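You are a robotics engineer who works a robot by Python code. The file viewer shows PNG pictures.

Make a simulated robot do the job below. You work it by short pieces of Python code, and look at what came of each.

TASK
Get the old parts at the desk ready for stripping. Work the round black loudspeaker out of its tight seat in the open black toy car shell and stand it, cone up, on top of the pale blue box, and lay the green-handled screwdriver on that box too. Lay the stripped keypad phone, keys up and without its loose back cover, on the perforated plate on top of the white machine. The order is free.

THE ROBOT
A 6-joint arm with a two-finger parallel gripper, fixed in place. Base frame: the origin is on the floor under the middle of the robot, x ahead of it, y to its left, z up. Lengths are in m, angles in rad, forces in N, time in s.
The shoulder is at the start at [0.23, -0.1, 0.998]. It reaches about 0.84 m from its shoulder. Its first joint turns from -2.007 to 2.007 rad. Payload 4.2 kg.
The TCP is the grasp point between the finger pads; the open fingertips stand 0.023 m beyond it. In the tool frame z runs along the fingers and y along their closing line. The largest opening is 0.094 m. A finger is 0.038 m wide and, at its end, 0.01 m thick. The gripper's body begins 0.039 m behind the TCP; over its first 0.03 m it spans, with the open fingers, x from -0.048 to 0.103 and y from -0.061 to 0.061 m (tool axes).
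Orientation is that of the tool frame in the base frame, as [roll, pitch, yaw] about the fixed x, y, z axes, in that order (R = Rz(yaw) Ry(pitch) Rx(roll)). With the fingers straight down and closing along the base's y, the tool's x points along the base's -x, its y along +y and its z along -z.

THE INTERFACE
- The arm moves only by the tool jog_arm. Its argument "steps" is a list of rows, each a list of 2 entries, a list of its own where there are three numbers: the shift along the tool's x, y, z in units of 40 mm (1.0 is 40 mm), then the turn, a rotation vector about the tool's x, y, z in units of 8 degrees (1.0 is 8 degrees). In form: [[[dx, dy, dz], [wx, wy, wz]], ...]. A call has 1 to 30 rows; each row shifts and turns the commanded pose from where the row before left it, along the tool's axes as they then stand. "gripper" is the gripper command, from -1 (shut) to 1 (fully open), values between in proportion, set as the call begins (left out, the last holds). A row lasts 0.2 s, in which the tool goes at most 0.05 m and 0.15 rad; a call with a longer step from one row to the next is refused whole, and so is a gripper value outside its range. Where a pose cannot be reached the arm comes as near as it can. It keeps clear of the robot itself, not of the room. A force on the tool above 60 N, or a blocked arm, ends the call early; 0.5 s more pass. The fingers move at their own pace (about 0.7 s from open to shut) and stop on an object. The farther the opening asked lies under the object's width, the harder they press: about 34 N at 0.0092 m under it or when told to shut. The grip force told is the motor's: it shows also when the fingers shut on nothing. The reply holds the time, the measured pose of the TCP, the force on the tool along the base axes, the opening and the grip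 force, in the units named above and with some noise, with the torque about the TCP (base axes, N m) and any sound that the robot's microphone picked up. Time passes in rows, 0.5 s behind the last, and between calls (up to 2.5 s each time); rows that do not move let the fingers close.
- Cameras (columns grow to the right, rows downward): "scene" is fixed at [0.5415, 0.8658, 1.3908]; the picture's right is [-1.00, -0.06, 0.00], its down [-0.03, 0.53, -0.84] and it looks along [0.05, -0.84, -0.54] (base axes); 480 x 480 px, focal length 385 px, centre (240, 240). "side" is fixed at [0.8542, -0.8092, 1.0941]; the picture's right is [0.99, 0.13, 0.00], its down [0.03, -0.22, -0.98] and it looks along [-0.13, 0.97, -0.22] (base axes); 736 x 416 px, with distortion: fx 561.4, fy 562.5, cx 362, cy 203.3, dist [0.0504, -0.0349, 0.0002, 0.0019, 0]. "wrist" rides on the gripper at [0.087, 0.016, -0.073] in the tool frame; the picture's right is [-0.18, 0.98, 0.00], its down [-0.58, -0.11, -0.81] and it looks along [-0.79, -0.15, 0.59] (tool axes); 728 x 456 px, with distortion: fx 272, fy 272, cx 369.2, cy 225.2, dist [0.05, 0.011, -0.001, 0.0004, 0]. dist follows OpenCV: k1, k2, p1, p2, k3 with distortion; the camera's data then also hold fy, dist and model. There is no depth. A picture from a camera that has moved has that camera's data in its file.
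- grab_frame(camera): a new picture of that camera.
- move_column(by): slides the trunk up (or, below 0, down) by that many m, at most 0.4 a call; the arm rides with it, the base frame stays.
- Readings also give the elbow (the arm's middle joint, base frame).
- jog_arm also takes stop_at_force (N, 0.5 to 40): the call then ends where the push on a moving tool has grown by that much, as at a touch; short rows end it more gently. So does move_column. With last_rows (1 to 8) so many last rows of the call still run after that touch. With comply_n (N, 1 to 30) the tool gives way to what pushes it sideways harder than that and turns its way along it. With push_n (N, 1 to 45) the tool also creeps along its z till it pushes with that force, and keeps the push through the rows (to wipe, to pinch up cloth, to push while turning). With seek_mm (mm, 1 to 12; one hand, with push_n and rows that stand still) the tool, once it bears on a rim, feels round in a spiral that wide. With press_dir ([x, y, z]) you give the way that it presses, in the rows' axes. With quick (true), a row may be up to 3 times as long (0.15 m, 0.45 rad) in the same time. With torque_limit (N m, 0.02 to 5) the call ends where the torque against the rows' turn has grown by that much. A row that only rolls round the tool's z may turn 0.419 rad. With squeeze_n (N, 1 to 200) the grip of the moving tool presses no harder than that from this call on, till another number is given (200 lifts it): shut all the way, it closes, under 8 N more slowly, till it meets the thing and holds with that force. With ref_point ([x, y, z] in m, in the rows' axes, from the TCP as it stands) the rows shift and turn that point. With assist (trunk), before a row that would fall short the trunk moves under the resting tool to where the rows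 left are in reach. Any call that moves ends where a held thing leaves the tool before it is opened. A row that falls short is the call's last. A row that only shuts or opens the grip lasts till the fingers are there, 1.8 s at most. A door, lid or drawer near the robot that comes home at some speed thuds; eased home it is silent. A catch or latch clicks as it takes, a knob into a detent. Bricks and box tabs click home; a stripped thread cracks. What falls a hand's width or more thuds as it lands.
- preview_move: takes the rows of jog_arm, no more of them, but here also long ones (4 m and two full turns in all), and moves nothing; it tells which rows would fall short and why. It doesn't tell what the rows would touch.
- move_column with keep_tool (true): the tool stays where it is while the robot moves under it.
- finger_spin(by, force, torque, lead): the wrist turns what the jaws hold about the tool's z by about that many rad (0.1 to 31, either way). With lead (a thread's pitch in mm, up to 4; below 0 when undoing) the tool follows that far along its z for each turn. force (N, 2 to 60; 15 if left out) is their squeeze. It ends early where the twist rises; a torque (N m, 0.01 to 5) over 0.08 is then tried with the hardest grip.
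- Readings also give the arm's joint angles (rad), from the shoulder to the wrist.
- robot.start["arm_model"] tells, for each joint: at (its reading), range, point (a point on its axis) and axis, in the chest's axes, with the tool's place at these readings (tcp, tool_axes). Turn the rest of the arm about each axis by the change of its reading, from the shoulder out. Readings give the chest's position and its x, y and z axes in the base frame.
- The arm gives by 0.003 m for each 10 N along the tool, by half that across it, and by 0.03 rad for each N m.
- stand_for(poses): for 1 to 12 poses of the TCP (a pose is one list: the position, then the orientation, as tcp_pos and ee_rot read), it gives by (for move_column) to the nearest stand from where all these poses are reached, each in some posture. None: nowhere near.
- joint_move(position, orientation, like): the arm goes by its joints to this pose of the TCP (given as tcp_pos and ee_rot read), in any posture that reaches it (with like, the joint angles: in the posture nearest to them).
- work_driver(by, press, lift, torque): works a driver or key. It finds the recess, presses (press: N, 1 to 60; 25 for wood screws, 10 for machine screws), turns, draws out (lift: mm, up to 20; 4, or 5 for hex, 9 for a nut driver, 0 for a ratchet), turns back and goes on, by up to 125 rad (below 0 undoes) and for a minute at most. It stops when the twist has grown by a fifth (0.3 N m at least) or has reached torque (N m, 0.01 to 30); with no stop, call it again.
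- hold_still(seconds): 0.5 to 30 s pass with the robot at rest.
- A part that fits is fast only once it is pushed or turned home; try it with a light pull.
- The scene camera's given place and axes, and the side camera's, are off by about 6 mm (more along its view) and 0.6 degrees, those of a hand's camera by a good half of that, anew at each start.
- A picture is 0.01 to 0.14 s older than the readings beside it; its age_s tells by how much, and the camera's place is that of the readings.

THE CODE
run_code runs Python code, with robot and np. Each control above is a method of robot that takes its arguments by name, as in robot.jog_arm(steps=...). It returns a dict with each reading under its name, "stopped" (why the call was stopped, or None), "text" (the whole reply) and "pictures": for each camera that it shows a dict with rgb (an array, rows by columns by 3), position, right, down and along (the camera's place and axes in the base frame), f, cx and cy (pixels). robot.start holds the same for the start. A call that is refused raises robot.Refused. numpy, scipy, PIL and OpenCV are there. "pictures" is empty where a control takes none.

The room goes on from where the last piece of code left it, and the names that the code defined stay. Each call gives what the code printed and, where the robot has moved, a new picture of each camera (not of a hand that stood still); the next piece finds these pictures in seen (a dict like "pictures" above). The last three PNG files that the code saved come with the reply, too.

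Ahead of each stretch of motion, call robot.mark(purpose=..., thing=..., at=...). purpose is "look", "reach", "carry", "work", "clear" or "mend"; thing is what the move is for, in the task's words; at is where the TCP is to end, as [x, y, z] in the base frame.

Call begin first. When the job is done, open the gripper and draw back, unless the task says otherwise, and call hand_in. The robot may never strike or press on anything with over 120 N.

Request:
begin()

```text
The code runs in /workdir/runs/start0.
time: 0.0
tcp_pos: [0.5981, -0.0711, 1.0659]
ee_rot: [-3.14, 0.0, 3.141]
force: [-0.1, 0.4, -0.3]
wrist_torque: [0.02, -0.03, -0.01]
finger_gap: 0.0941
grasp_force: 0.0
joint angles: [-0.08, 0.108, 0.0, 1.902, 0.0, 1.131, 0.08]
elbow: [0.3027, -0.0952, 1.3435]
trunk travel left (down, up): [-0.593, 0.397]
chest position: [0.231, -0.0006, 0.9974]
chest axes: [[1.0, -0.0002, 0.0], [0.0002, 1.0, 0.0001], [0.0, -0.0001, 1.0]]
at 0 s; pictures: scene, wrist, side
```

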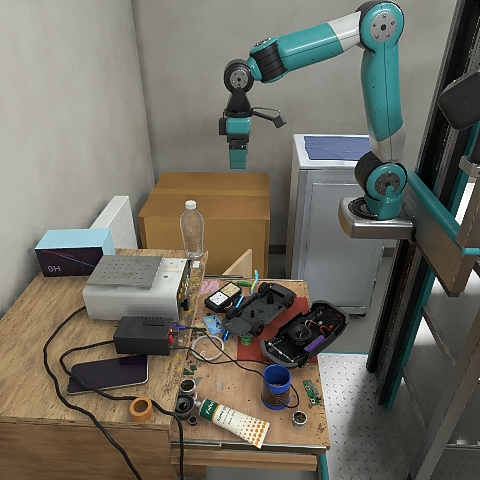

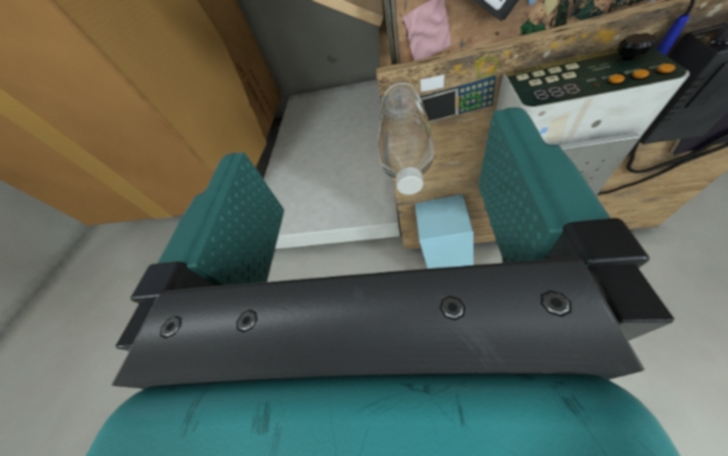

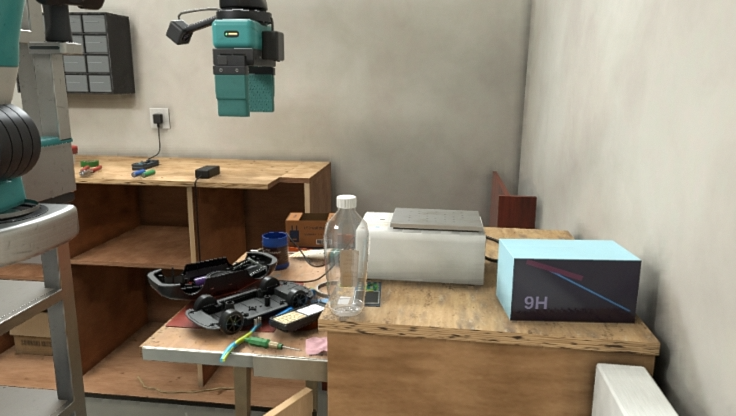

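```python
import cv2, json
from PIL import Image
st=robot.start
print({k:v for k,v in st.items() if k not in('pictures','text')})
for c,p in st['pictures'].items():
    print(c,{k:v for k,v in p.items() if k!='rgb'})
def crop(p,box,s,name):
    im=Image.fromarray(p['rgb'] if isinstance(p,dict) else p).crop(box)
    im=im.resize((int(im.width*s),int(im.height*s)),Image.BICUBIC); im.save(name)
P=st['pictures']
crop(P['scene'],(180,250,360,400),6,'a.png')
crop(P['side'],(130,220,400,380),4.5,'b.png')
crop(P['scene'],(20,190,220,370),5,'c.png')
```

```text
{'stopped': None, 'time': 0.0, 'tcp_pos': [0.5981, -0.0711, 1.0659], 'ee_rot': [-3.14, 0.0, 3.141], 'force': [-0.1, 0.4, -0.3], 'wrist_torque': [0.02, -0.03, -0.01], 'finger_gap': 0.0941, 'grasp_force': 0.0, 'joint angles': [-0.08, 0.108, 0.0, 1.902, 0.0, 1.131, 0.08], 'elbow': [0.3027, -0.0952, 1.3435], 'trunk travel left (down, up)': [-0.593, 0.397], 'chest position': [0.231, -0.0006, 0.9974], 'chest axes': [[1.0, -0.0002, 0.0], [0.0002, 1.0, 0.0001], [0.0, -0.0001, 1.0]], 'arm_model': {'at': [-0.08063, 0.10821, 0.0, 1.90223, 0.0, 1.13097, 0.08081], 'range': [[-1.95477, 1.95477], [-0.31416, 2.70526], [0.0, 0.0], [0.03491, 2.56563], [-1.46608, 1.46608], [-2.00713, 2.00713], [-3.00197, 3.00197]], 'point': [[0.0, -0.1, -0.0999], [0.0, -0.0999, 0.0001], [0.0112, -0.099, 0.1044], [0.0738, -0.094, 0.3439], [0.3004, -0.0757, 0.2773], [0.369, -0.0701, 0.2449], [0.369, -0.0701, 0.1749]], 'axis': [[0.0, -0.0001, -1.0], [-0.0805, 0.9968, -0.0001], [0.0, 0.0, 0.0], [-0.0805, 0.9968, -0.0001], [-0.4242, -0.0343, -0.9049], [-0.0806, 0.9967, 0.0], [0.0001, 0.0, -1.0]], 'slides': [False, False, False, False, False, False, False], 'tcp': [0.3691, -0.0701, 0.0679], 'tool_axes': [[-1.0, 0.0001, -0.0001], [0.0001, 1.0, 0.0], [0.0001, 0.0,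 -1.0]]}}
scene {'position': array([0.5415, 0.8658, 1.3908]), 'right': array([-0.9982, -0.0595,  0.    ]), 'down': array([-0.0318,  0.534 , -0.8449]), 'along': array([ 0.0503, -0.8434, -0.535 ]), 'f': 385.1, 'cx': 240.0, 'cy': 240.0, 'age_s': 0.04}
wrist {'position': array([ 0.5119, -0.054 ,  1.1391]), 'right': array([1.850e-01, 9.828e-01, 6.000e-04]), 'down': array([ 0.5815, -0.1099,  0.8061]), 'along': array([ 0.7923, -0.1488, -0.5917]), 'f': 272.0, 'cx': 369.2, 'cy': 225.2, 'fy': 272.0, 'dist': array([ 0.05  ,  0.011 , -0.001 ,  0.0004,  0.    ]), 'model': 'radial', 'age_s': 0.038}
side {'position': array([ 0.8542, -0.8092,  1.0941]), 'right': array([0.9909, 0.1345, 0.    ]), 'down': array([ 0.0295, -0.2169, -0.9757]), 'along': array([-0.1313,  0.9669, -0.2189]), 'f': 561.4, 'cx': 362.0, 'cy': 203.3, 'fy': 562.5, 'dist': array([ 0.0504, -0.0349,  0.0002,  0.0019,  0.    ]), 'model': 'radial', 'age_s': 0.036}
at 0 s; pictures: a.png, b.png, c.png
```

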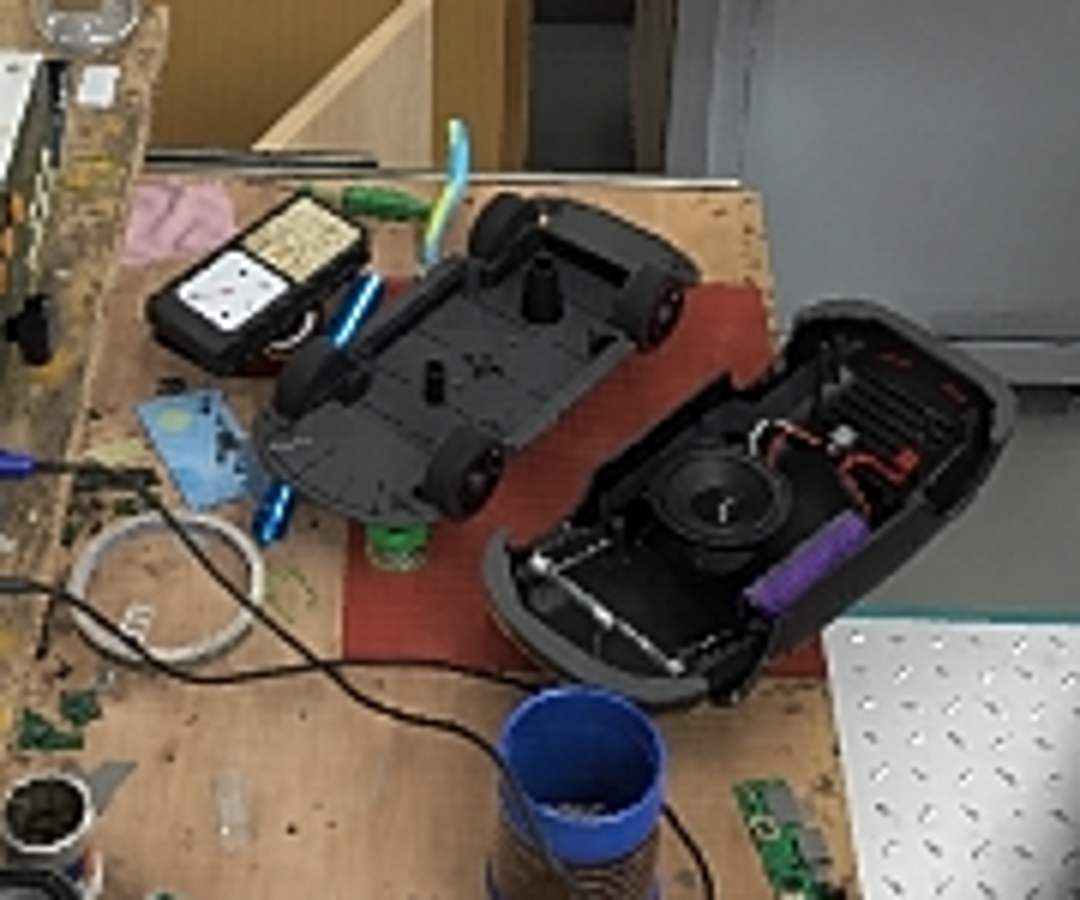

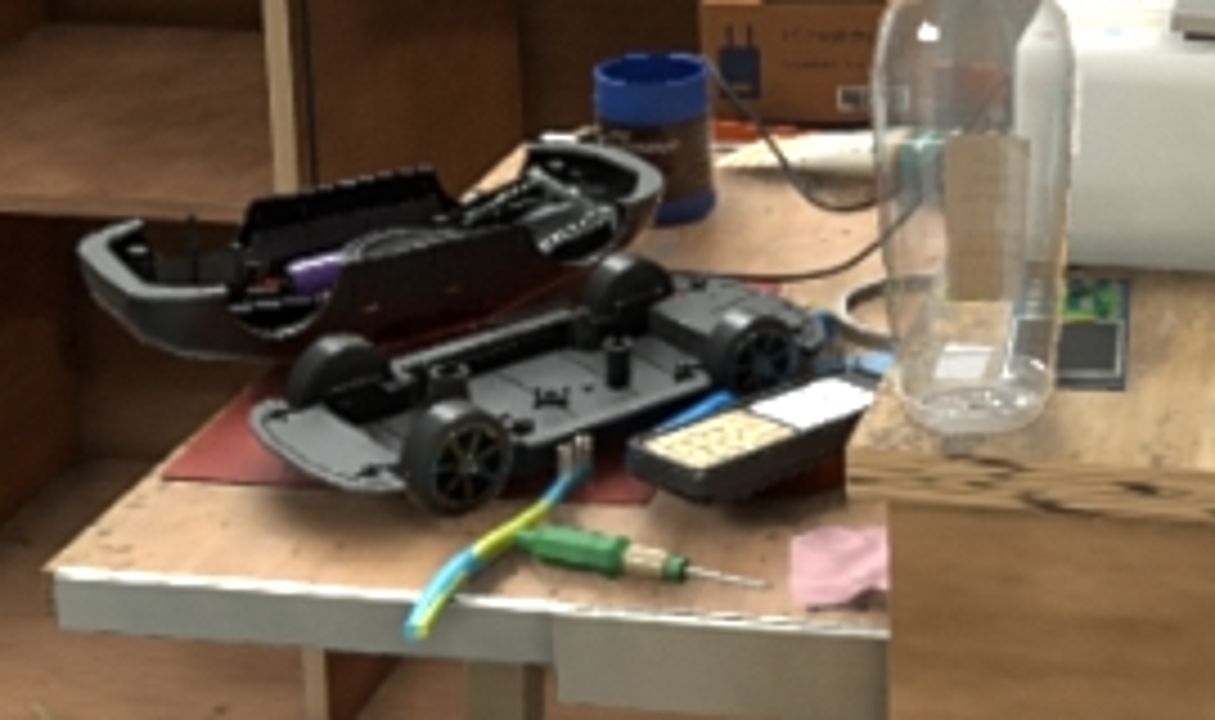

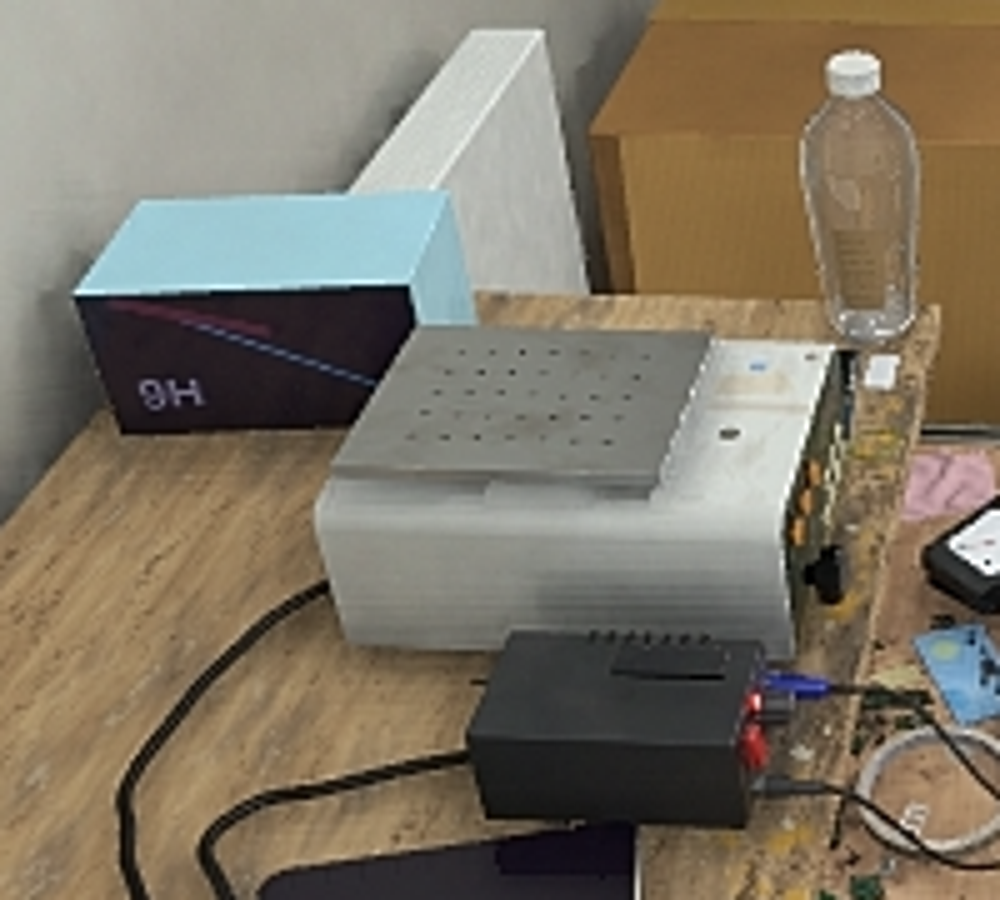

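```python
from scipy.spatial.transform import Rotation as Rot
def avg(cam,n=8):
    fs=[robot.grab_frame(camera=cam)['pictures'][cam] for _ in range(n)]
    p=dict(fs[-1]); p['rgb']=np.mean([f['rgb'].astype(float) for f in fs],0).round().astype(np.uint8)
    for k in('position','right','down','along'): p[k]=np.mean([f[k] for f in fs],0)
    return p
def KD(p):
    K=np.array([[p['f'],0,p['cx']],[0,p.get('fy',p['f']),p['cy']],[0,0,1.]])
    return K,np.array(p.get('dist',np.zeros(5)),float)
def ray(p,uv):
    K,D=KD(p)
    x,y=cv2.undistortPoints(np.array([[uv]],float),K,D)[0,0]
    d=x*np.array(p['right'])+y*np.array(p['down'])+np.array(p['along'])
    return np.array(p['position']),d/np.linalg.norm(d)
def proj(p,X):
    K,D=KD(p); X=np.atleast_2d(np.array(X,float))
    R=np.array([p['right'],p['down'],p['along']])
    c=(X-p['position'])@R.T
    return cv2.projectPoints(c,np.zeros(3),np.zeros(3),K,D)[0][:,0]
def tri(*obs):
    A=np.zeros((3,3));b=np.zeros(3)
    rs=[ray(p,uv) for p,uv in obs]
    for o,d in rs:
        M=np.eye(3)-np.outer(d,d);A+=M;b+=M@o
    X=np.linalg.solve(A,b)
    return X.round(4),[round(float(np.linalg.norm(np.cross(X-o,d))),4) for o,d in rs]
def onz(p,uv,z):
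    o,d=ray(p,uv);return (o+d*(z-o[2])/d[2]).round(4)
from PIL import ImageDraw
def gcrop(p,box,s,name,step=10,pts=None,gamma=1.0):
    rgb=p['rgb'] if isinstance(p,dict) else p
    if gamma!=1: rgb=(255*(rgb/255.)**gamma).astype(np.uint8)
    im=Image.fromarray(rgb).crop(box); im=im.resize((int(im.width*s),int(im.height*s)),Image.LANCZOS)
    d=ImageDraw.Draw(im)
    for u in range(-(-box[0]//step)*step,box[2],step):
        x=(u-box[0]+.5)*s; d.line([x,0,x,8],fill='yellow'); d.text((x+2,8),str(u),fill='yellow')
        for v in range(-(-box[1]//step)*step,box[3],step):
            y=(v-box[1]+.5)*s; d.ellipse([x-1,y-1,x+1,y+1],fill='yellow')
    for v in range(-(-box[1]//step)*step,box[3],step):
        y=(v-box[1]+.5)*s; d.line([0,y,8,y],fill='yellow'); d.text((10,y-5),str(v),fill='yellow')
    if pts is not None:
        for u,v in pts:
            x=(u-box[0]+.5)*s;y=(v-box[1]+.5)*s; d.ellipse([x-2,y-2,x+2,y+2],fill='red')
    im.save(name)
S0=avg('scene');D0=avg('side');W0=avg('wrist')
gcrop(S0,(195,262,285,332),12,'a.png',gamma=.7)
gcrop(D0,(210,290,340,370),9,'b.png',gamma=.7)
gcrop(S0,(255,292,355,377),11,'c.png',gamma=.55)
```

```text
at 0 s; pictures: a.png, b.png, c.png
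```

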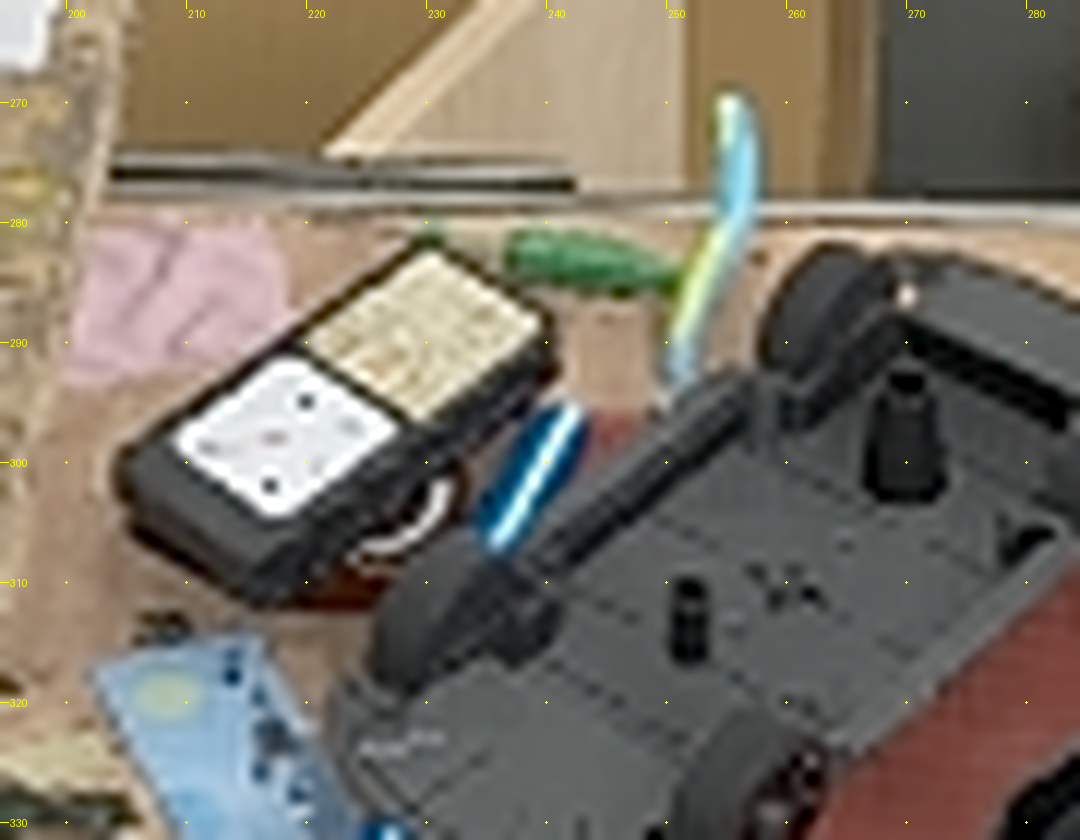

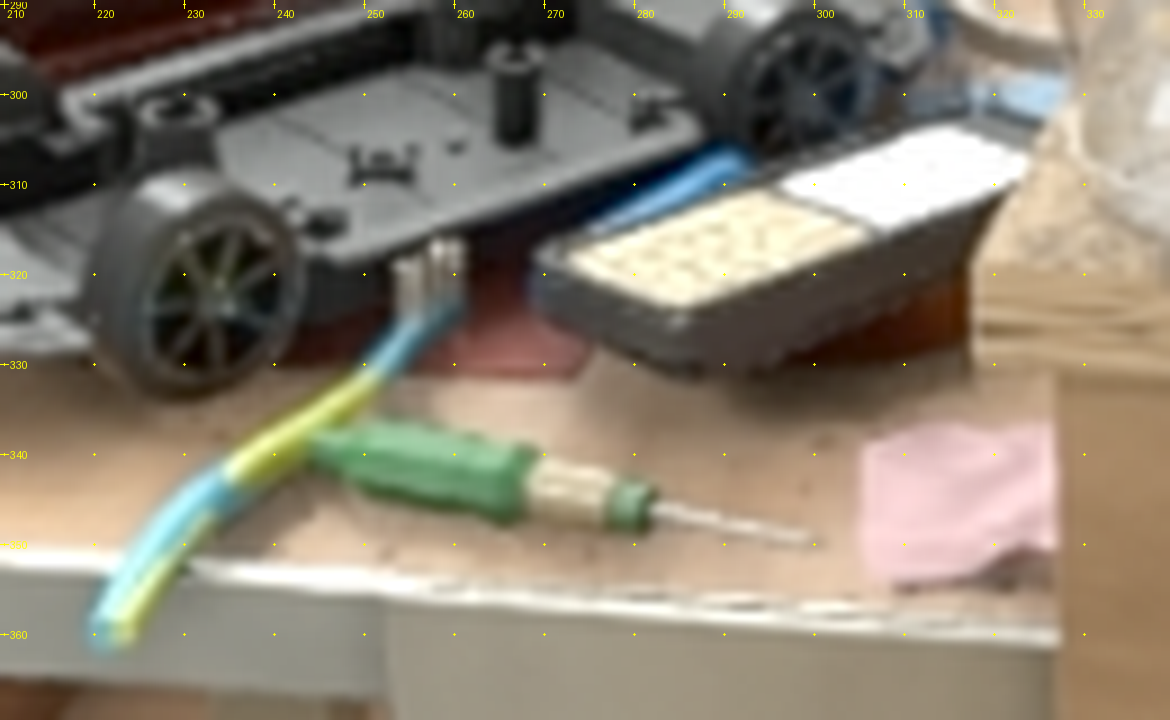

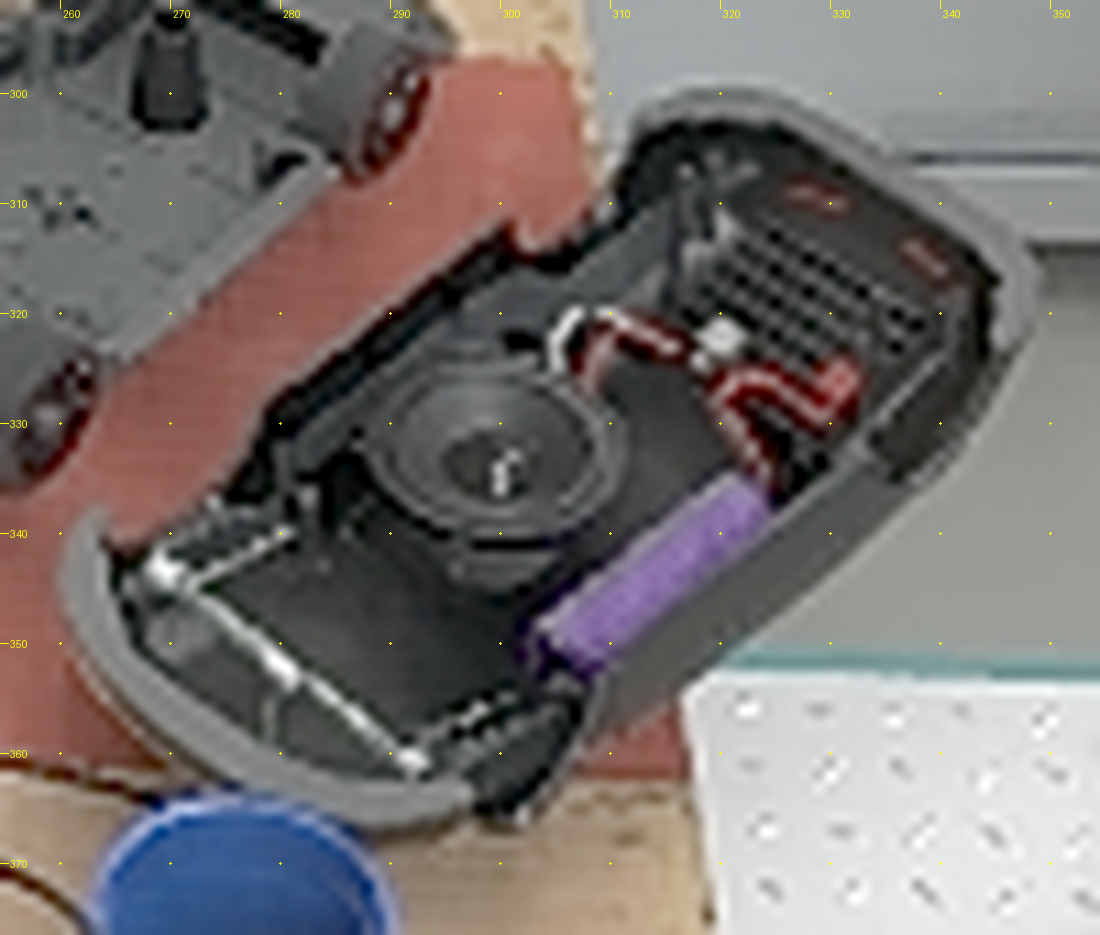

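```python
gcrop(D0,(140,235,290,315),8,'a.png',gamma=.5)
gcrop(D0,(320,185,670,345),3.6,'b.png',step=20)
gcrop(W0,(370,0,728,280),3.2,'c.png',step=20)
```

```text
at 0 s; pictures: a.png, b.png, c.png
```

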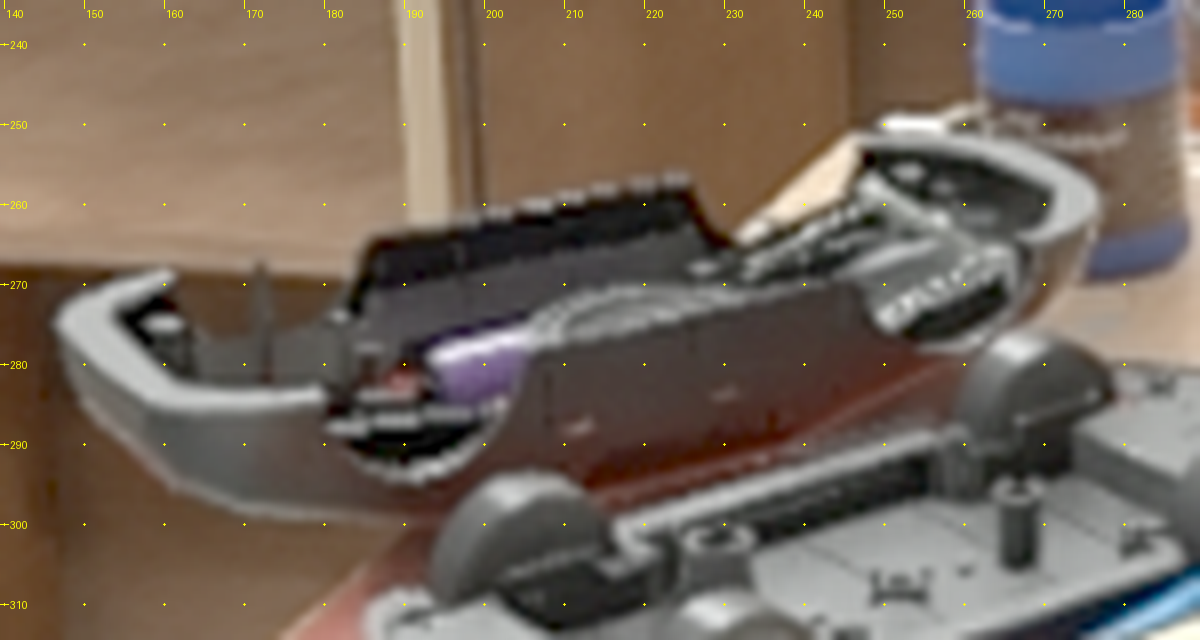

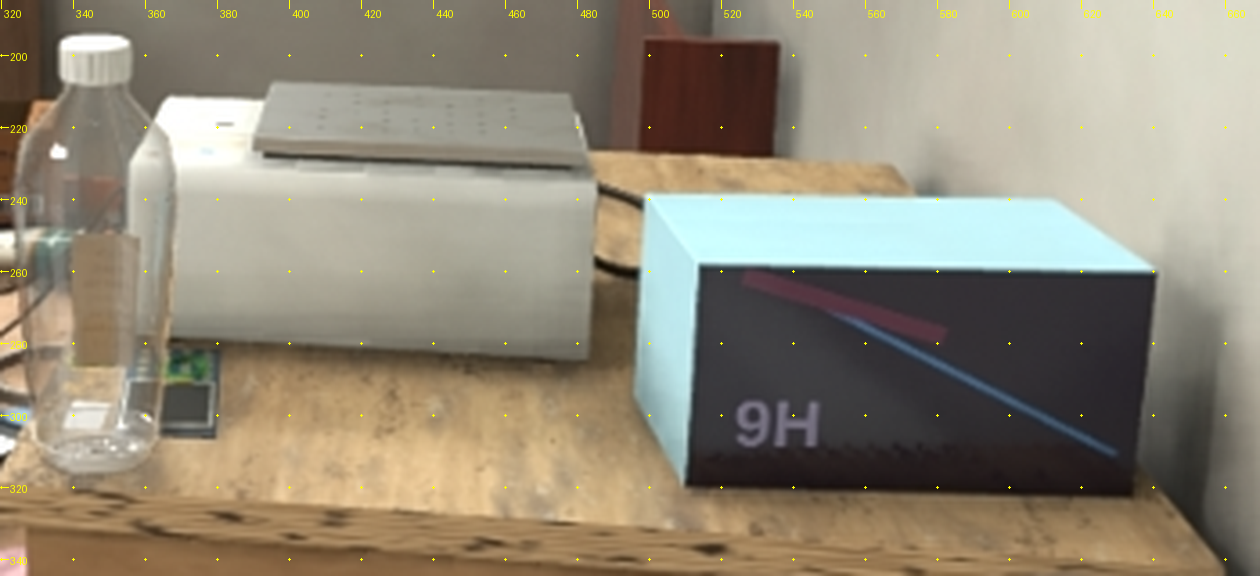

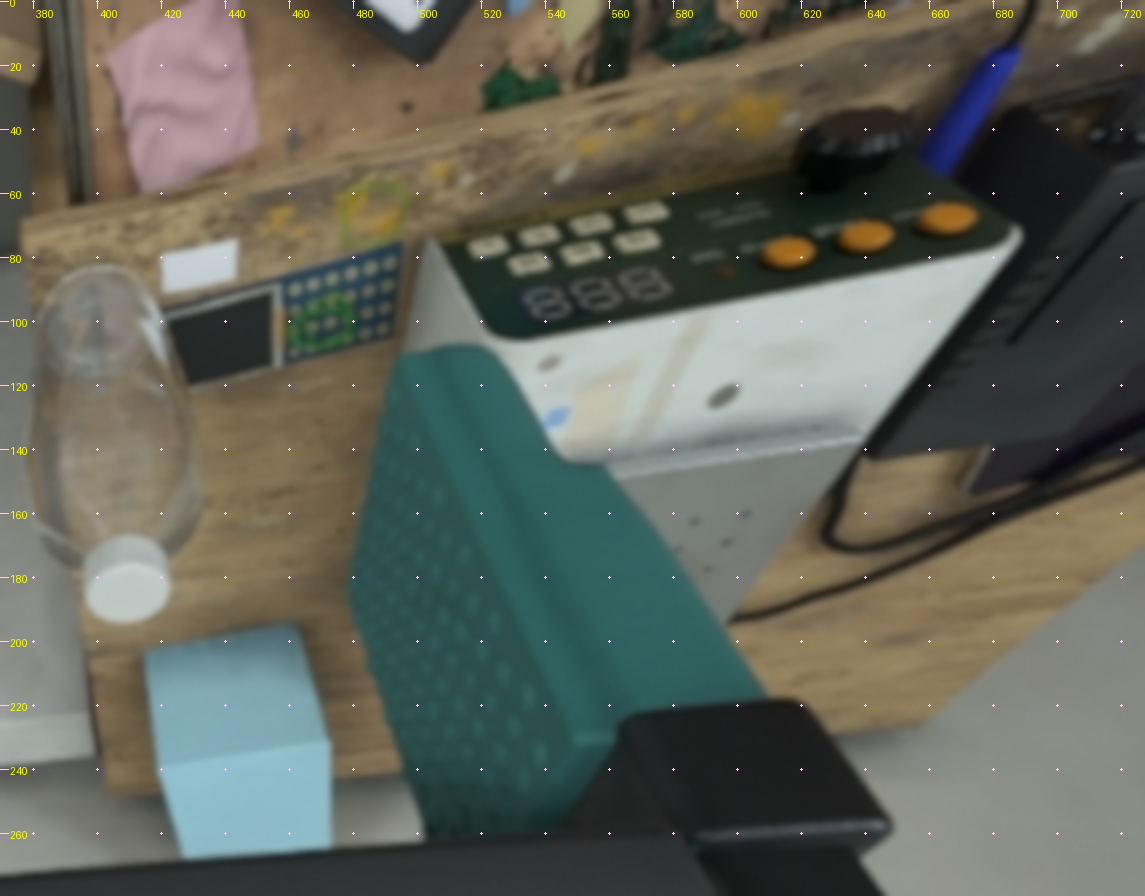

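```python
gcrop(S0,(25,190,215,330),6,'a.png')
```

```text
at 0 s; pictures: a.png
```

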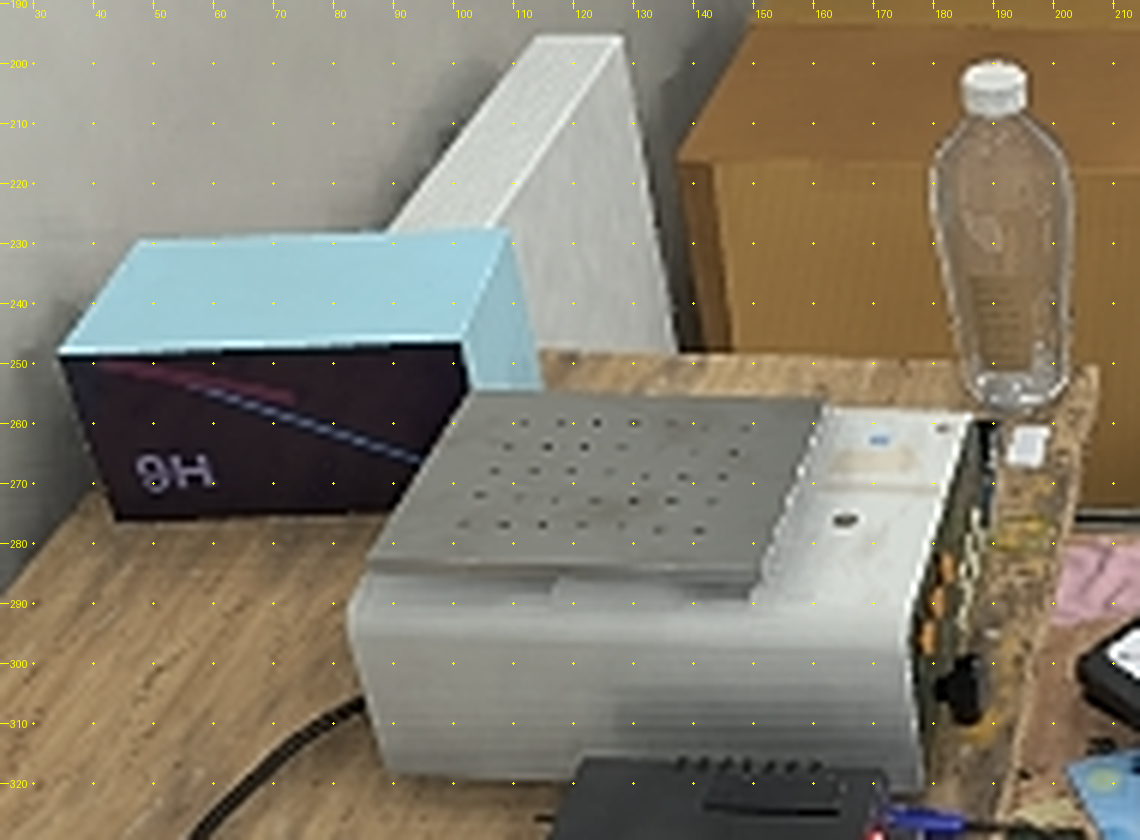

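```python
F={
'box_x-y-':dict(S=(108.8,227.6),D=(513.5,257.8),W=(420,239)),
'box_x-y+':dict(S=(101,246.2),D=(498.8,238.7),W=(472.5,231)),
'box_x+y+':dict(S=(34,248.6),D=(613,240)),
'box_x+y-':dict(S=(47.5,229.6),D=(640.8,259.8)),
'pl_x-y-':dict(S=(161.5,256.2),D=(390.3,222.8)),
'pl_x-y+':dict(S=(150.3,284.5),D=(395.2,207.5),W=(637,138)),
'pl_x+y+':dict(S=(85.5,282.7),D=(478,210.8)),
'pl_x+y-':dict(S=(102.8,254.6),D=(482.7,226.8)),
'bottletop':dict(S=(190.3,202),D=(346.2,196.3),W=(409.5,184.5)),
'dot':dict(S=(165.3,276.2),D=(382.3,219),W=(595.5,123.3)),
'bluedot':dict(S=(171,262.7),D=(377.5,226.7),W=(543,130)),
'label':dict(S=(195.6,263.8),D=(344,299.6),W=(432,82.5)),
'key1':dict(S=(230.5,282.2),D=(285,323.7)),
'key2':dict(S=(239.6,288.2),D=(272,318.3)),
'key3':dict(S=(229.5,296.5),D=(294,310.7)),
'key4':dict(S=(220.3,290),D=(306.3,315.5)),
'scr1':dict(S=(217.5,305),D=(315,303.3)),
'scr2':dict(S=(228,297.3),D=(296,310)),
'scr3':dict(S=(219,291),D=(308,315)),
'brushend':dict(S=(255.3,269.8),D=(222,360)),
'post':dict(S=(252,310.5),D=(266.7,296)),
'post2':dict(S=(270,293),D=(229.3,301.8)),
'sd_greenend':dict(S=(236.7,282.7),D=(268.3,343.3)),
'shellA':dict(S=(301,311.5),D=(205.5,278)),
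'shellB':dict(S=(278.5,329.5),D=(246,269.5)),
'shellC':dict(S=(333,332),D=(185.5,264)),
'shellD':dict(S=(308.5,353),D=(225.5,256.5)),
}
cams=dict(S=S0,D=D0,W=W0)
for k,v in F.items():
    print(k,*tri(*[(cams[c],v[c]) for c in 'SD']), tri(*[(cams[c],v[c]) for c in 'SDW']) if 'W' in v else '')
```

```text
box_x-y- [ 0.9618 -0.035   0.8469] [0.0009, 0.0009] (array([ 0.9625, -0.0376,  0.8474]), [0.0023, 0.0008, 0.002])
box_x-y+ [0.9503 0.058  0.8468] [0.0018, 0.0018] (array([0.9511, 0.057 , 0.8478]), [0.003, 0.0007, 0.0025])
box_x+y+ [1.1213 0.0746 0.8454] [0.0036, 0.0036] 
box_x+y- [ 1.1314 -0.0193  0.8455] [0.0028, 0.0028] 
pl_x-y- [0.7784 0.106  0.8548] [0.0003, 0.0003] 
pl_x-y+ [0.7777 0.2164 0.8557] [0.0001, 0.0001] (array([0.7781, 0.2161, 0.856 ]), [0.0007, 0.0004, 0.001])
pl_x+y+ [0.9273 0.2141 0.8533] [0.0028, 0.0028] 
pl_x+y- [0.9283 0.1034 0.8528] [0.0023, 0.0023] 
bottletop [ 0.7275 -0.0412  0.9297] [0.0001, 0.0001] (array([ 0.7286, -0.0486,  0.9288]), [0.0025, 0.0024, 0.0017])
dot [0.7571 0.1703 0.8442] [0.0012, 0.0012] (array([0.7569, 0.1709, 0.8444]), [0.0012, 0.0012, 0.0003])
bluedot [0.7546 0.1167 0.8441] [0.0007, 0.0007] (array([0.7546, 0.1164, 0.8439]), [0.0005, 0.0009, 0.0004])
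label [ 0.717  -0.0011  0.7574] [0.0008, 0.0008] (array([ 0.7167, -0.0032,  0.7567]), [0.0016, 0.0014, 0.0019])
key1 [0.6185 0.0105 0.7059] [0.0011, 0.0011] 
key2 [0.5908 0.0324 0.7037] [0.0016, 0.0016] 
key3 [0.6173 0.069  0.7031] [0.0002, 0.0002] 
key4 [0.6444 0.0465 0.7058] [0.0004, 0.0004] 
scr1 [0.6461 0.105  0.7033] [0.0002, 0.0002] 
scr2 [0.6205 0.0723 0.7031] [0.0008, 0.0008] 
scr3 [0.6471 0.0501 0.7053] [0.001, 0.001] 
brushend [ 0.5488 -0.0806  0.6856] [0.0025, 0.0025] 
post [0.5536 0.122  0.7051] [0.0012, 0.0012] 
post2 [0.5068 0.062  0.7159] [0.0018, 0.0018] 
sd_greenend [ 0.6006 -0.0168  0.6839] [0.0033, 0.0033] 
shellA [0.4308 0.1411 0.7265] [0.0016, 0.0016] 
shellB [0.4878 0.2036 0.724 ] [0.0019, 0.0019] 
shellC [0.3612 0.2077 0.7281] [0.0019, 0.0019] 
shellD [0.4218 0.271  0.7254] [0.0038, 0.0038]
at 0 s; pictures: none, as the robot has not moved
```

```python
am=st['arm_model']
Q0=np.array(am['at']);PT=np.array(am['point']);AX=np.array(am['axis']);RG=np.array(am['range'])
def fk(q,chest):
    R=np.eye(3);t=np.zeros(3);pts=[]
    for i in range(7):
        pts.append(R@PT[i]+t)
        if np.linalg.norm(AX[i])<.5: continue
        Ri=Rot.from_rotvec(AX[i]/np.linalg.norm(AX[i])*(q[i]-Q0[i])).as_matrix()
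        t=R@(PT[i]-Ri@PT[i])+t;R=R@Ri
    return R@np.array(am['tcp'])+t+chest,R@np.array(am['tool_axes']).T,np.array(pts)+chest
from scipy.optimize import least_squares
IDX=[0,1,3,4,5,6]
def ik(p,R,chest,q0=None):
    q0=Q0.copy() if q0 is None else np.array(q0,float)
    def f(x):
        q=np.zeros(7);q[IDX]=x;a,b,_=fk(q,chest)
        return np.r_[a-p,.2*Rot.from_matrix(b@R.T).as_rotvec()]
    s=least_squares(f,np.clip(q0[IDX],RG[IDX,0]+1e-4,RG[IDX,1]-1e-4),bounds=(RG[IDX,0],RG[IDX,1]))
    q=np.zeros(7);q[IDX]=s.x
    return q.round(3),round(float(np.linalg.norm(s.fun)),4)
RD=np.diag([-1.,1,-1])
def ori(az,tilt=0):
    # az: heading of tool -x (deg); tilt>0: fingers lean toward that heading (camera low)
    return Rot.from_euler('z',az,degrees=True).as_matrix()@Rot.from_euler('y',-tilt,degrees=True).as_matrix()@RD
def eul(R): return Rot.from_matrix(R).as_euler('xyz').tolist()
print(ori(0,35)[:,2])
for cz in (0.9974,1.06,1.12):
  for p in ([0.99,0.03,0.875],[0.995,-0.01,0.878],[1.01,0.03,.875]):
    for t in (30,35,40,45):
        q,e=ik(np.array(p),ori(8,t),np.array([.231,0,cz]))
        print(cz,p,t,q,e,fk(q,np.array([.231,0,cz]))[2][[3,4,5]].round(3).tolist())
for t in (30,35,38,40,45):
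    print(t,robot.stand_for(poses=[[0.99,0.03,0.875]+eul(ori(9,t))])['text'])
gcrop(D0,(155,0,305,125),7,'a.png',gamma=.7)
gcrop(S0,(205,50,305,180),7,'b.png',gamma=.7)
```

```text
[ 0.57357644  0.         -0.81915204]
0.9974 [0.99, 0.03, 0.875] 30 [-0.176  1.427  0.     0.221  0.028  0.926  0.009] 0.0144 [[0.577, -0.038, 1.012], [0.81, 0.003, 1.03], [0.885, 0.014, 1.024]]
0.9974 [0.99, 0.03, 0.875] 35 [-0.178  1.435  0.     0.221  0.033  0.863  0.006] 0.004 [[0.577, -0.038, 1.009], [0.81, 0.004, 1.025], [0.885, 0.015, 1.019]]
0.9974 [0.99, 0.03, 0.875] 40 [-0.178  1.305  0.     0.523  0.03   0.615  0.012] 0.0 [[0.573, -0.039, 1.054], [0.805, 0.003, 1.03], [0.877, 0.014, 1.011]]
0.9974 [0.99, 0.03, 0.875] 45 [-0.179  1.237  0.     0.702  0.03   0.418  0.016] 0.0 [[0.568, -0.039, 1.078], [0.796, 0.002, 1.027], [0.866, 0.013, 1.0]]
0.9974 [0.995, -0.01, 0.878] 30 [-0.112  1.423  0.     0.221 -0.021  0.932 -0.006] 0.0139 [[0.58, -0.061, 1.013], [0.815, -0.034, 1.032], [0.89, -0.024, 1.027]]
0.9974 [0.995, -0.01, 0.878] 35 [-0.111  1.43   0.     0.221 -0.025  0.869 -0.004] 0.0034 [[0.58, -0.061, 1.01], [0.815, -0.035, 1.028], [0.89, -0.025, 1.022]]
0.9974 [0.995, -0.01, 0.878] 40 [-0.111  1.294  0.     0.538 -0.023  0.612 -0.009] 0.0 [[0.575, -0.062, 1.058], [0.809, -0.036, 1.033], [0.882, -0.026, 1.013]]
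0.9974 [0.995, -0.01, 0.878] 45 [-0.11   1.228  0.     0.712 -0.023  0.417 -0.012] 0.0 [[0.571, -0.062, 1.081], [0.801, -0.037, 1.03], [0.871, -0.028, 1.003]]
0.9974 [1.01, 0.03, 0.875] 30 [-0.17   1.435  0.     0.221  0.021  0.873  0.01 ] 0.0302 [[0.577, -0.041, 1.009], [0.81, -0.001, 1.025], [0.885, 0.011, 1.019]]
0.9974 [1.01, 0.03, 0.875] 35 [-0.171  1.443  0.     0.221  0.024  0.809  0.008] 0.02 [[0.577, -0.04, 1.006], [0.81, 0.0, 1.02], [0.885, 0.011, 1.013]]
0.9974 [1.01, 0.03, 0.875] 40 [-0.172  1.452  0.     0.221  0.027  0.742  0.006] 0.0101 [[0.577, -0.04, 1.003], [0.811, 0.001, 1.015], [0.885, 0.012, 1.007]]
0.9974 [1.01, 0.03, 0.875] 45 [-0.174  1.463  0.     0.221  0.031  0.67   0.005] 0.0006 [[0.577, -0.039, 0.999], [0.81, 0.002, 1.009], [0.885, 0.013, 1.0]]
1.06 [0.99, 0.03, 0.875] 30 [-0.176  1.52   0.     0.221  0.025  0.834  0.012] 0.0148 [[0.577, -0.039, 1.041], [0.81, 0.003, 1.038], [0.884, 0.014, 1.025]]
1.06 [0.99, 0.03, 0.875] 35 [-0.177  1.529  0.     0.221  0.029  0.767  0.01 ] 0.0048 [[0.577, -0.038, 1.038], [0.81, 0.003, 1.032], [0.884, 0.015, 1.019]]
1.06 [0.99, 0.03, 0.875] 40 [-0.178  1.418  0.     0.486  0.029  0.54   0.015] 0.0 [[0.577, -0.038, 1.077], [0.806, 0.003, 1.035], [0.877, 0.014, 1.01]]
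1.06 [0.99, 0.03, 0.875] 45 [-0.179  1.351  0.     0.665  0.029  0.34   0.018] 0.0 [[0.575, -0.038, 1.101], [0.798, 0.003, 1.033], [0.866, 0.013, 1.0]]
1.06 [0.995, -0.01, 0.878] 30 [-0.112  1.515  0.     0.221 -0.019  0.841 -0.009] 0.014 [[0.58, -0.061, 1.043], [0.815, -0.034, 1.041], [0.89, -0.024, 1.028]]
1.06 [0.995, -0.01, 0.878] 35 [-0.111  1.524  0.     0.221 -0.022  0.774 -0.007] 0.004 [[0.58, -0.061, 1.04], [0.815, -0.035, 1.035], [0.89, -0.025, 1.022]]
1.06 [0.995, -0.01, 0.878] 40 [-0.111  1.403  0.     0.508 -0.021  0.532 -0.011] 0.0 [[0.58, -0.061, 1.083], [0.811, -0.035, 1.039], [0.882, -0.026, 1.013]]
1.06 [0.995, -0.01, 0.878] 45 [-0.11   1.34   0.     0.68  -0.022  0.337 -0.013] 0.0 [[0.578, -0.062, 1.105], [0.803, -0.037, 1.036], [0.871, -0.028, 1.003]]
1.06 [1.01, 0.03, 0.875] 30 [-0.17   1.525  0.     0.221  0.019  0.784  0.012] 0.0308 [[0.577, -0.041, 1.04], [0.81, -0.001, 1.035], [0.885, 0.011, 1.022]]
1.06 [1.01, 0.03, 0.875] 35 [-0.171  1.535  0.     0.221  0.022  0.717  0.011] 0.0211 [[0.577, -0.04, 1.036], [0.81, -0.0, 1.029], [0.884, 0.011, 1.015]]
1.06 [1.01, 0.03, 0.875] 40 [-0.172  1.546  0.     0.221  0.025  0.646  0.009] 0.0118 [[0.576, -0.04, 1.032], [0.81, 0.0, 1.022], [0.883, 0.011, 1.008]]
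1.06 [1.01, 0.03, 0.875] 45 [-0.173  1.558  0.     0.221  0.028  0.57   0.009] 0.0029 [[0.576, -0.04, 1.028], [0.809, 0.001, 1.015], [0.883, 0.012, 1.0]]
1.12 [0.99, 0.03, 0.875] 30 [-0.176  1.61   0.     0.221  0.022  0.733  0.015] 0.0196 [[0.574, -0.039, 1.07], [0.806, 0.002, 1.045], [0.878, 0.013, 1.025]]
1.12 [0.99, 0.03, 0.875] 35 [-0.177  1.62   0.     0.221  0.026  0.662  0.014] 0.0102 [[0.573, -0.039, 1.066], [0.805, 0.003, 1.039], [0.877, 0.014, 1.019]]
1.12 [0.99, 0.03, 0.875] 40 [-0.178  1.633  0.     0.221  0.03   0.587  0.013] 0.0012 [[0.572, -0.039, 1.062], [0.804, 0.003, 1.032], [0.876, 0.014, 1.01]]
1.12 [0.99, 0.03, 0.875] 45 [-0.179  1.505  0.     0.532  0.029  0.32   0.019] 0.0 [[0.577, -0.037, 1.107], [0.799, 0.003, 1.034], [0.866, 0.013, 1.0]]
1.12 [0.995, -0.01, 0.878] 30 [-0.113  1.605  0.     0.221 -0.017  0.74  -0.011] 0.0186 [[0.577, -0.061, 1.072], [0.811, -0.034, 1.048], [0.884, -0.025, 1.029]]
1.12 [0.995, -0.01, 0.878] 35 [-0.112  1.616  0.     0.221 -0.019  0.67  -0.01 ] 0.0091 [[0.577, -0.061, 1.068], [0.811, -0.035, 1.041], [0.883, -0.025, 1.021]]
1.12 [0.995, -0.01, 0.878] 40 [-0.111  1.628  0.     0.221 -0.022  0.594 -0.01 ] 0.0001 [[0.576, -0.062, 1.064], [0.81, -0.036, 1.034], [0.882, -0.026, 1.014]]
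1.12 [0.995, -0.01, 0.878] 45 [-0.11   1.489  0.     0.557 -0.022  0.311 -0.014] 0.0 [[0.58, -0.061, 1.112], [0.804, -0.037, 1.038], [0.871, -0.028, 1.003]]
1.12 [1.01, 0.03, 0.875] 30 [-0.17   1.613  0.     0.221  0.017  0.687  0.014] 0.0359 [[0.574, -0.041, 1.069], [0.806, -0.001, 1.043], [0.879, 0.01, 1.023]]
1.12 [1.01, 0.03, 0.875] 35 [-0.171  1.624  0.     0.221  0.019  0.618  0.013] 0.0268 [[0.573, -0.041, 1.065], [0.805, -0.001, 1.037], [0.877, 0.01, 1.016]]
1.12 [1.01, 0.03, 0.875] 40 [-0.172  1.636  0.     0.221  0.022  0.543  0.012] 0.0182 [[0.573, -0.041, 1.061], [0.804, -0.0, 1.03], [0.876, 0.01, 1.008]]
1.12 [1.01, 0.03, 0.875] 45 [-0.173  1.65   0.     0.221  0.025  0.463  0.012] 0.0102 [[0.572, -0.04, 1.056], [0.803, -0.0, 1.022], [0.874, 0.011, 0.999]]
30 by: None
35 by: None
38 by: None
40 by: None
45 by: None
at 0 s; pictures: scene, wrist, side, a.png, b.png
```

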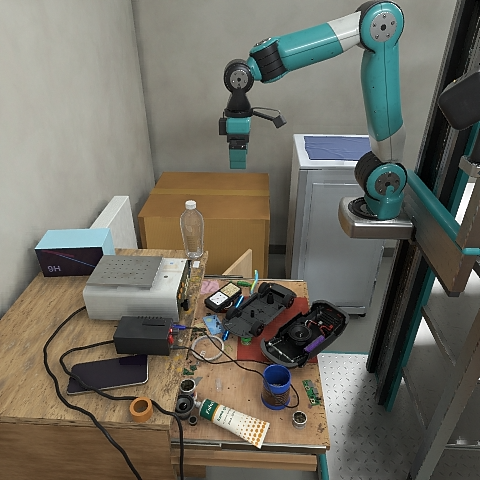

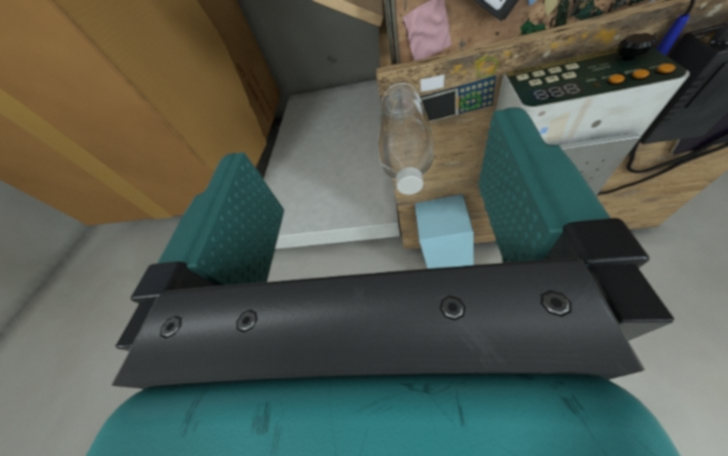

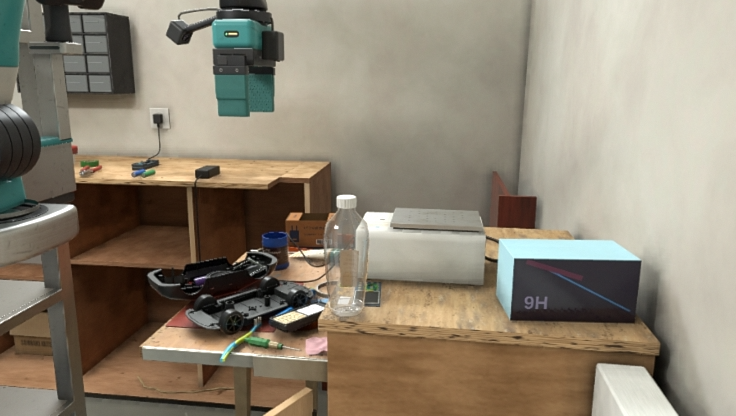

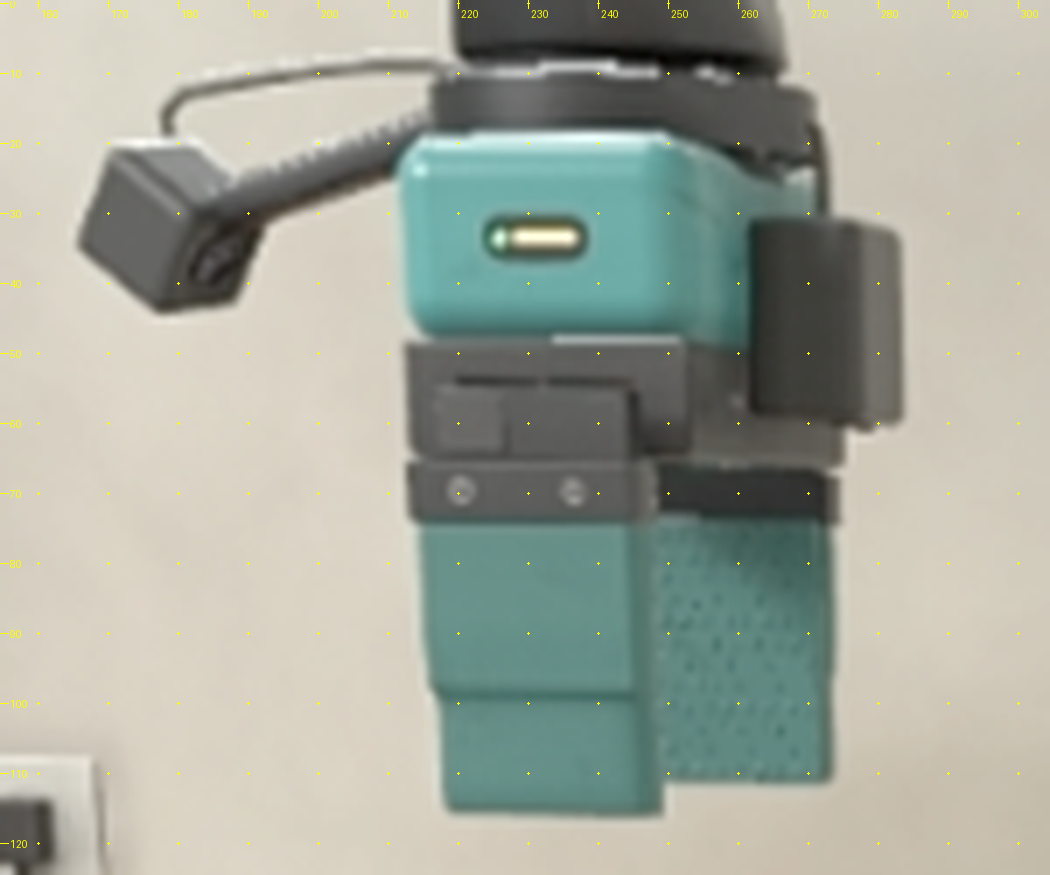

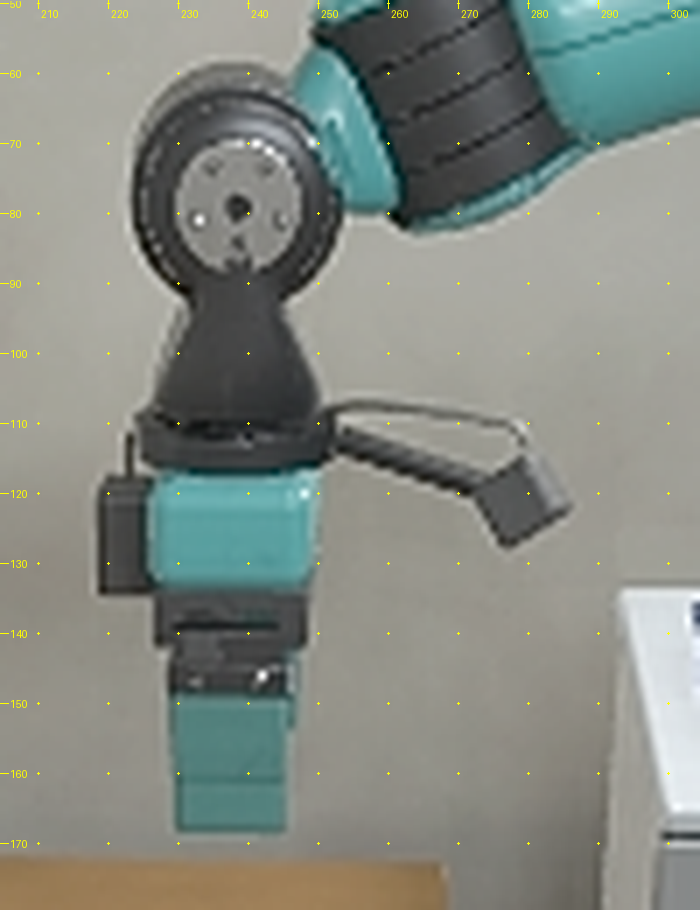

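```python
def Rof(r): return Rot.from_euler('xyz',r['ee_rot']).as_matrix()
def row(p0,R0,p1,R1):
    return [(R0.T@(np.array(p1)-p0)/.04).tolist(),(Rot.from_matrix(R0.T@R1).as_rotvec()/np.radians(8)).tolist()]
CP=np.array(st['tcp_pos']);CR=Rof(st)
for p in ([0.97,0.03,0.875],[0.99,0.03,0.875],[1.01,0.03,0.875]):
  for t in (30,35,40,45,55,70):
    r=robot.preview_move(steps=[row(CP,CR,p,ori(9,t))])
    print(p,t,r['text'][:400].replace('\n',' | '), '||',robot.stand_for(poses=[p+eul(ori(9,t))])['text'])
```

```text
[0.97, 0.03, 0.875] 30 every row is in reach || by: None
[0.97, 0.03, 0.875] 35 every row is in reach || by: None
[0.97, 0.03, 0.875] 40 every row is in reach || by: None
[0.97, 0.03, 0.875] 45 every row is in reach || by: 0.0
[0.97, 0.03, 0.875] 55 every row is in reach || by: 0.0
[0.97, 0.03, 0.875] 70 every row is in reach || by: 0.0
[0.99, 0.03, 0.875] 30 would fall short: row 1 (row 1: the arm is stretched; short by 0.029 m and 0.035 rad; no clear posture reaches the last pose from here; with assist the robot looks for a place from which the rows are in reach) || by: None
[0.99, 0.03, 0.875] 35 would fall short: row 1 (row 1: the arm is stretched; short by 0.009 m and 0.017 rad; no clear posture reaches the last pose from here; it does with the tool turned by [0.087, -0.524, 0.0] rad about the base axes; with assist the robot looks for a place from which the rows are in reach) || by: None
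[0.99, 0.03, 0.875] 40 every row is in reach || by: None
[0.99, 0.03, 0.875] 45 every row is in reach || by: None
[0.99, 0.03, 0.875] 55 every row is in reach || by: 0.0
[0.99, 0.03, 0.875] 70 every row is in reach || by: 0.0
[1.01, 0.03, 0.875] 30 would fall short: row 1 (row 1: the arm is stretched; short by 0.057 m and 0.07 rad; no clear posture reaches the last pose from here; with assist the robot looks for a place from which the rows are in reach) || by: None
[1.01, 0.03, 0.875] 35 would fall short: row 1 (row 1: the arm is stretched; short by 0.037 m and 0.052 rad; no clear posture reaches the last pose from here; with assist the robot looks for a place from which the rows are in reach) || by: None
[1.01, 0.03, 0.875] 40 would fall short: row 1 (row 1: the arm is stretched; short by 0.019 m and 0.035 rad; no clear posture reaches the last pose from here; with assist the robot looks for a place from which the rows are in reach) || by: None
[1.01, 0.03, 0.875] 45 every row is in reach || by: None
[1.01, 0.03, 0.875] 55 every row is in reach || by: None
[1.01, 0.03, 0.875] 70 every row is in reach || by: 0.0
at 0 s; pictures: scene, wrist, side
```

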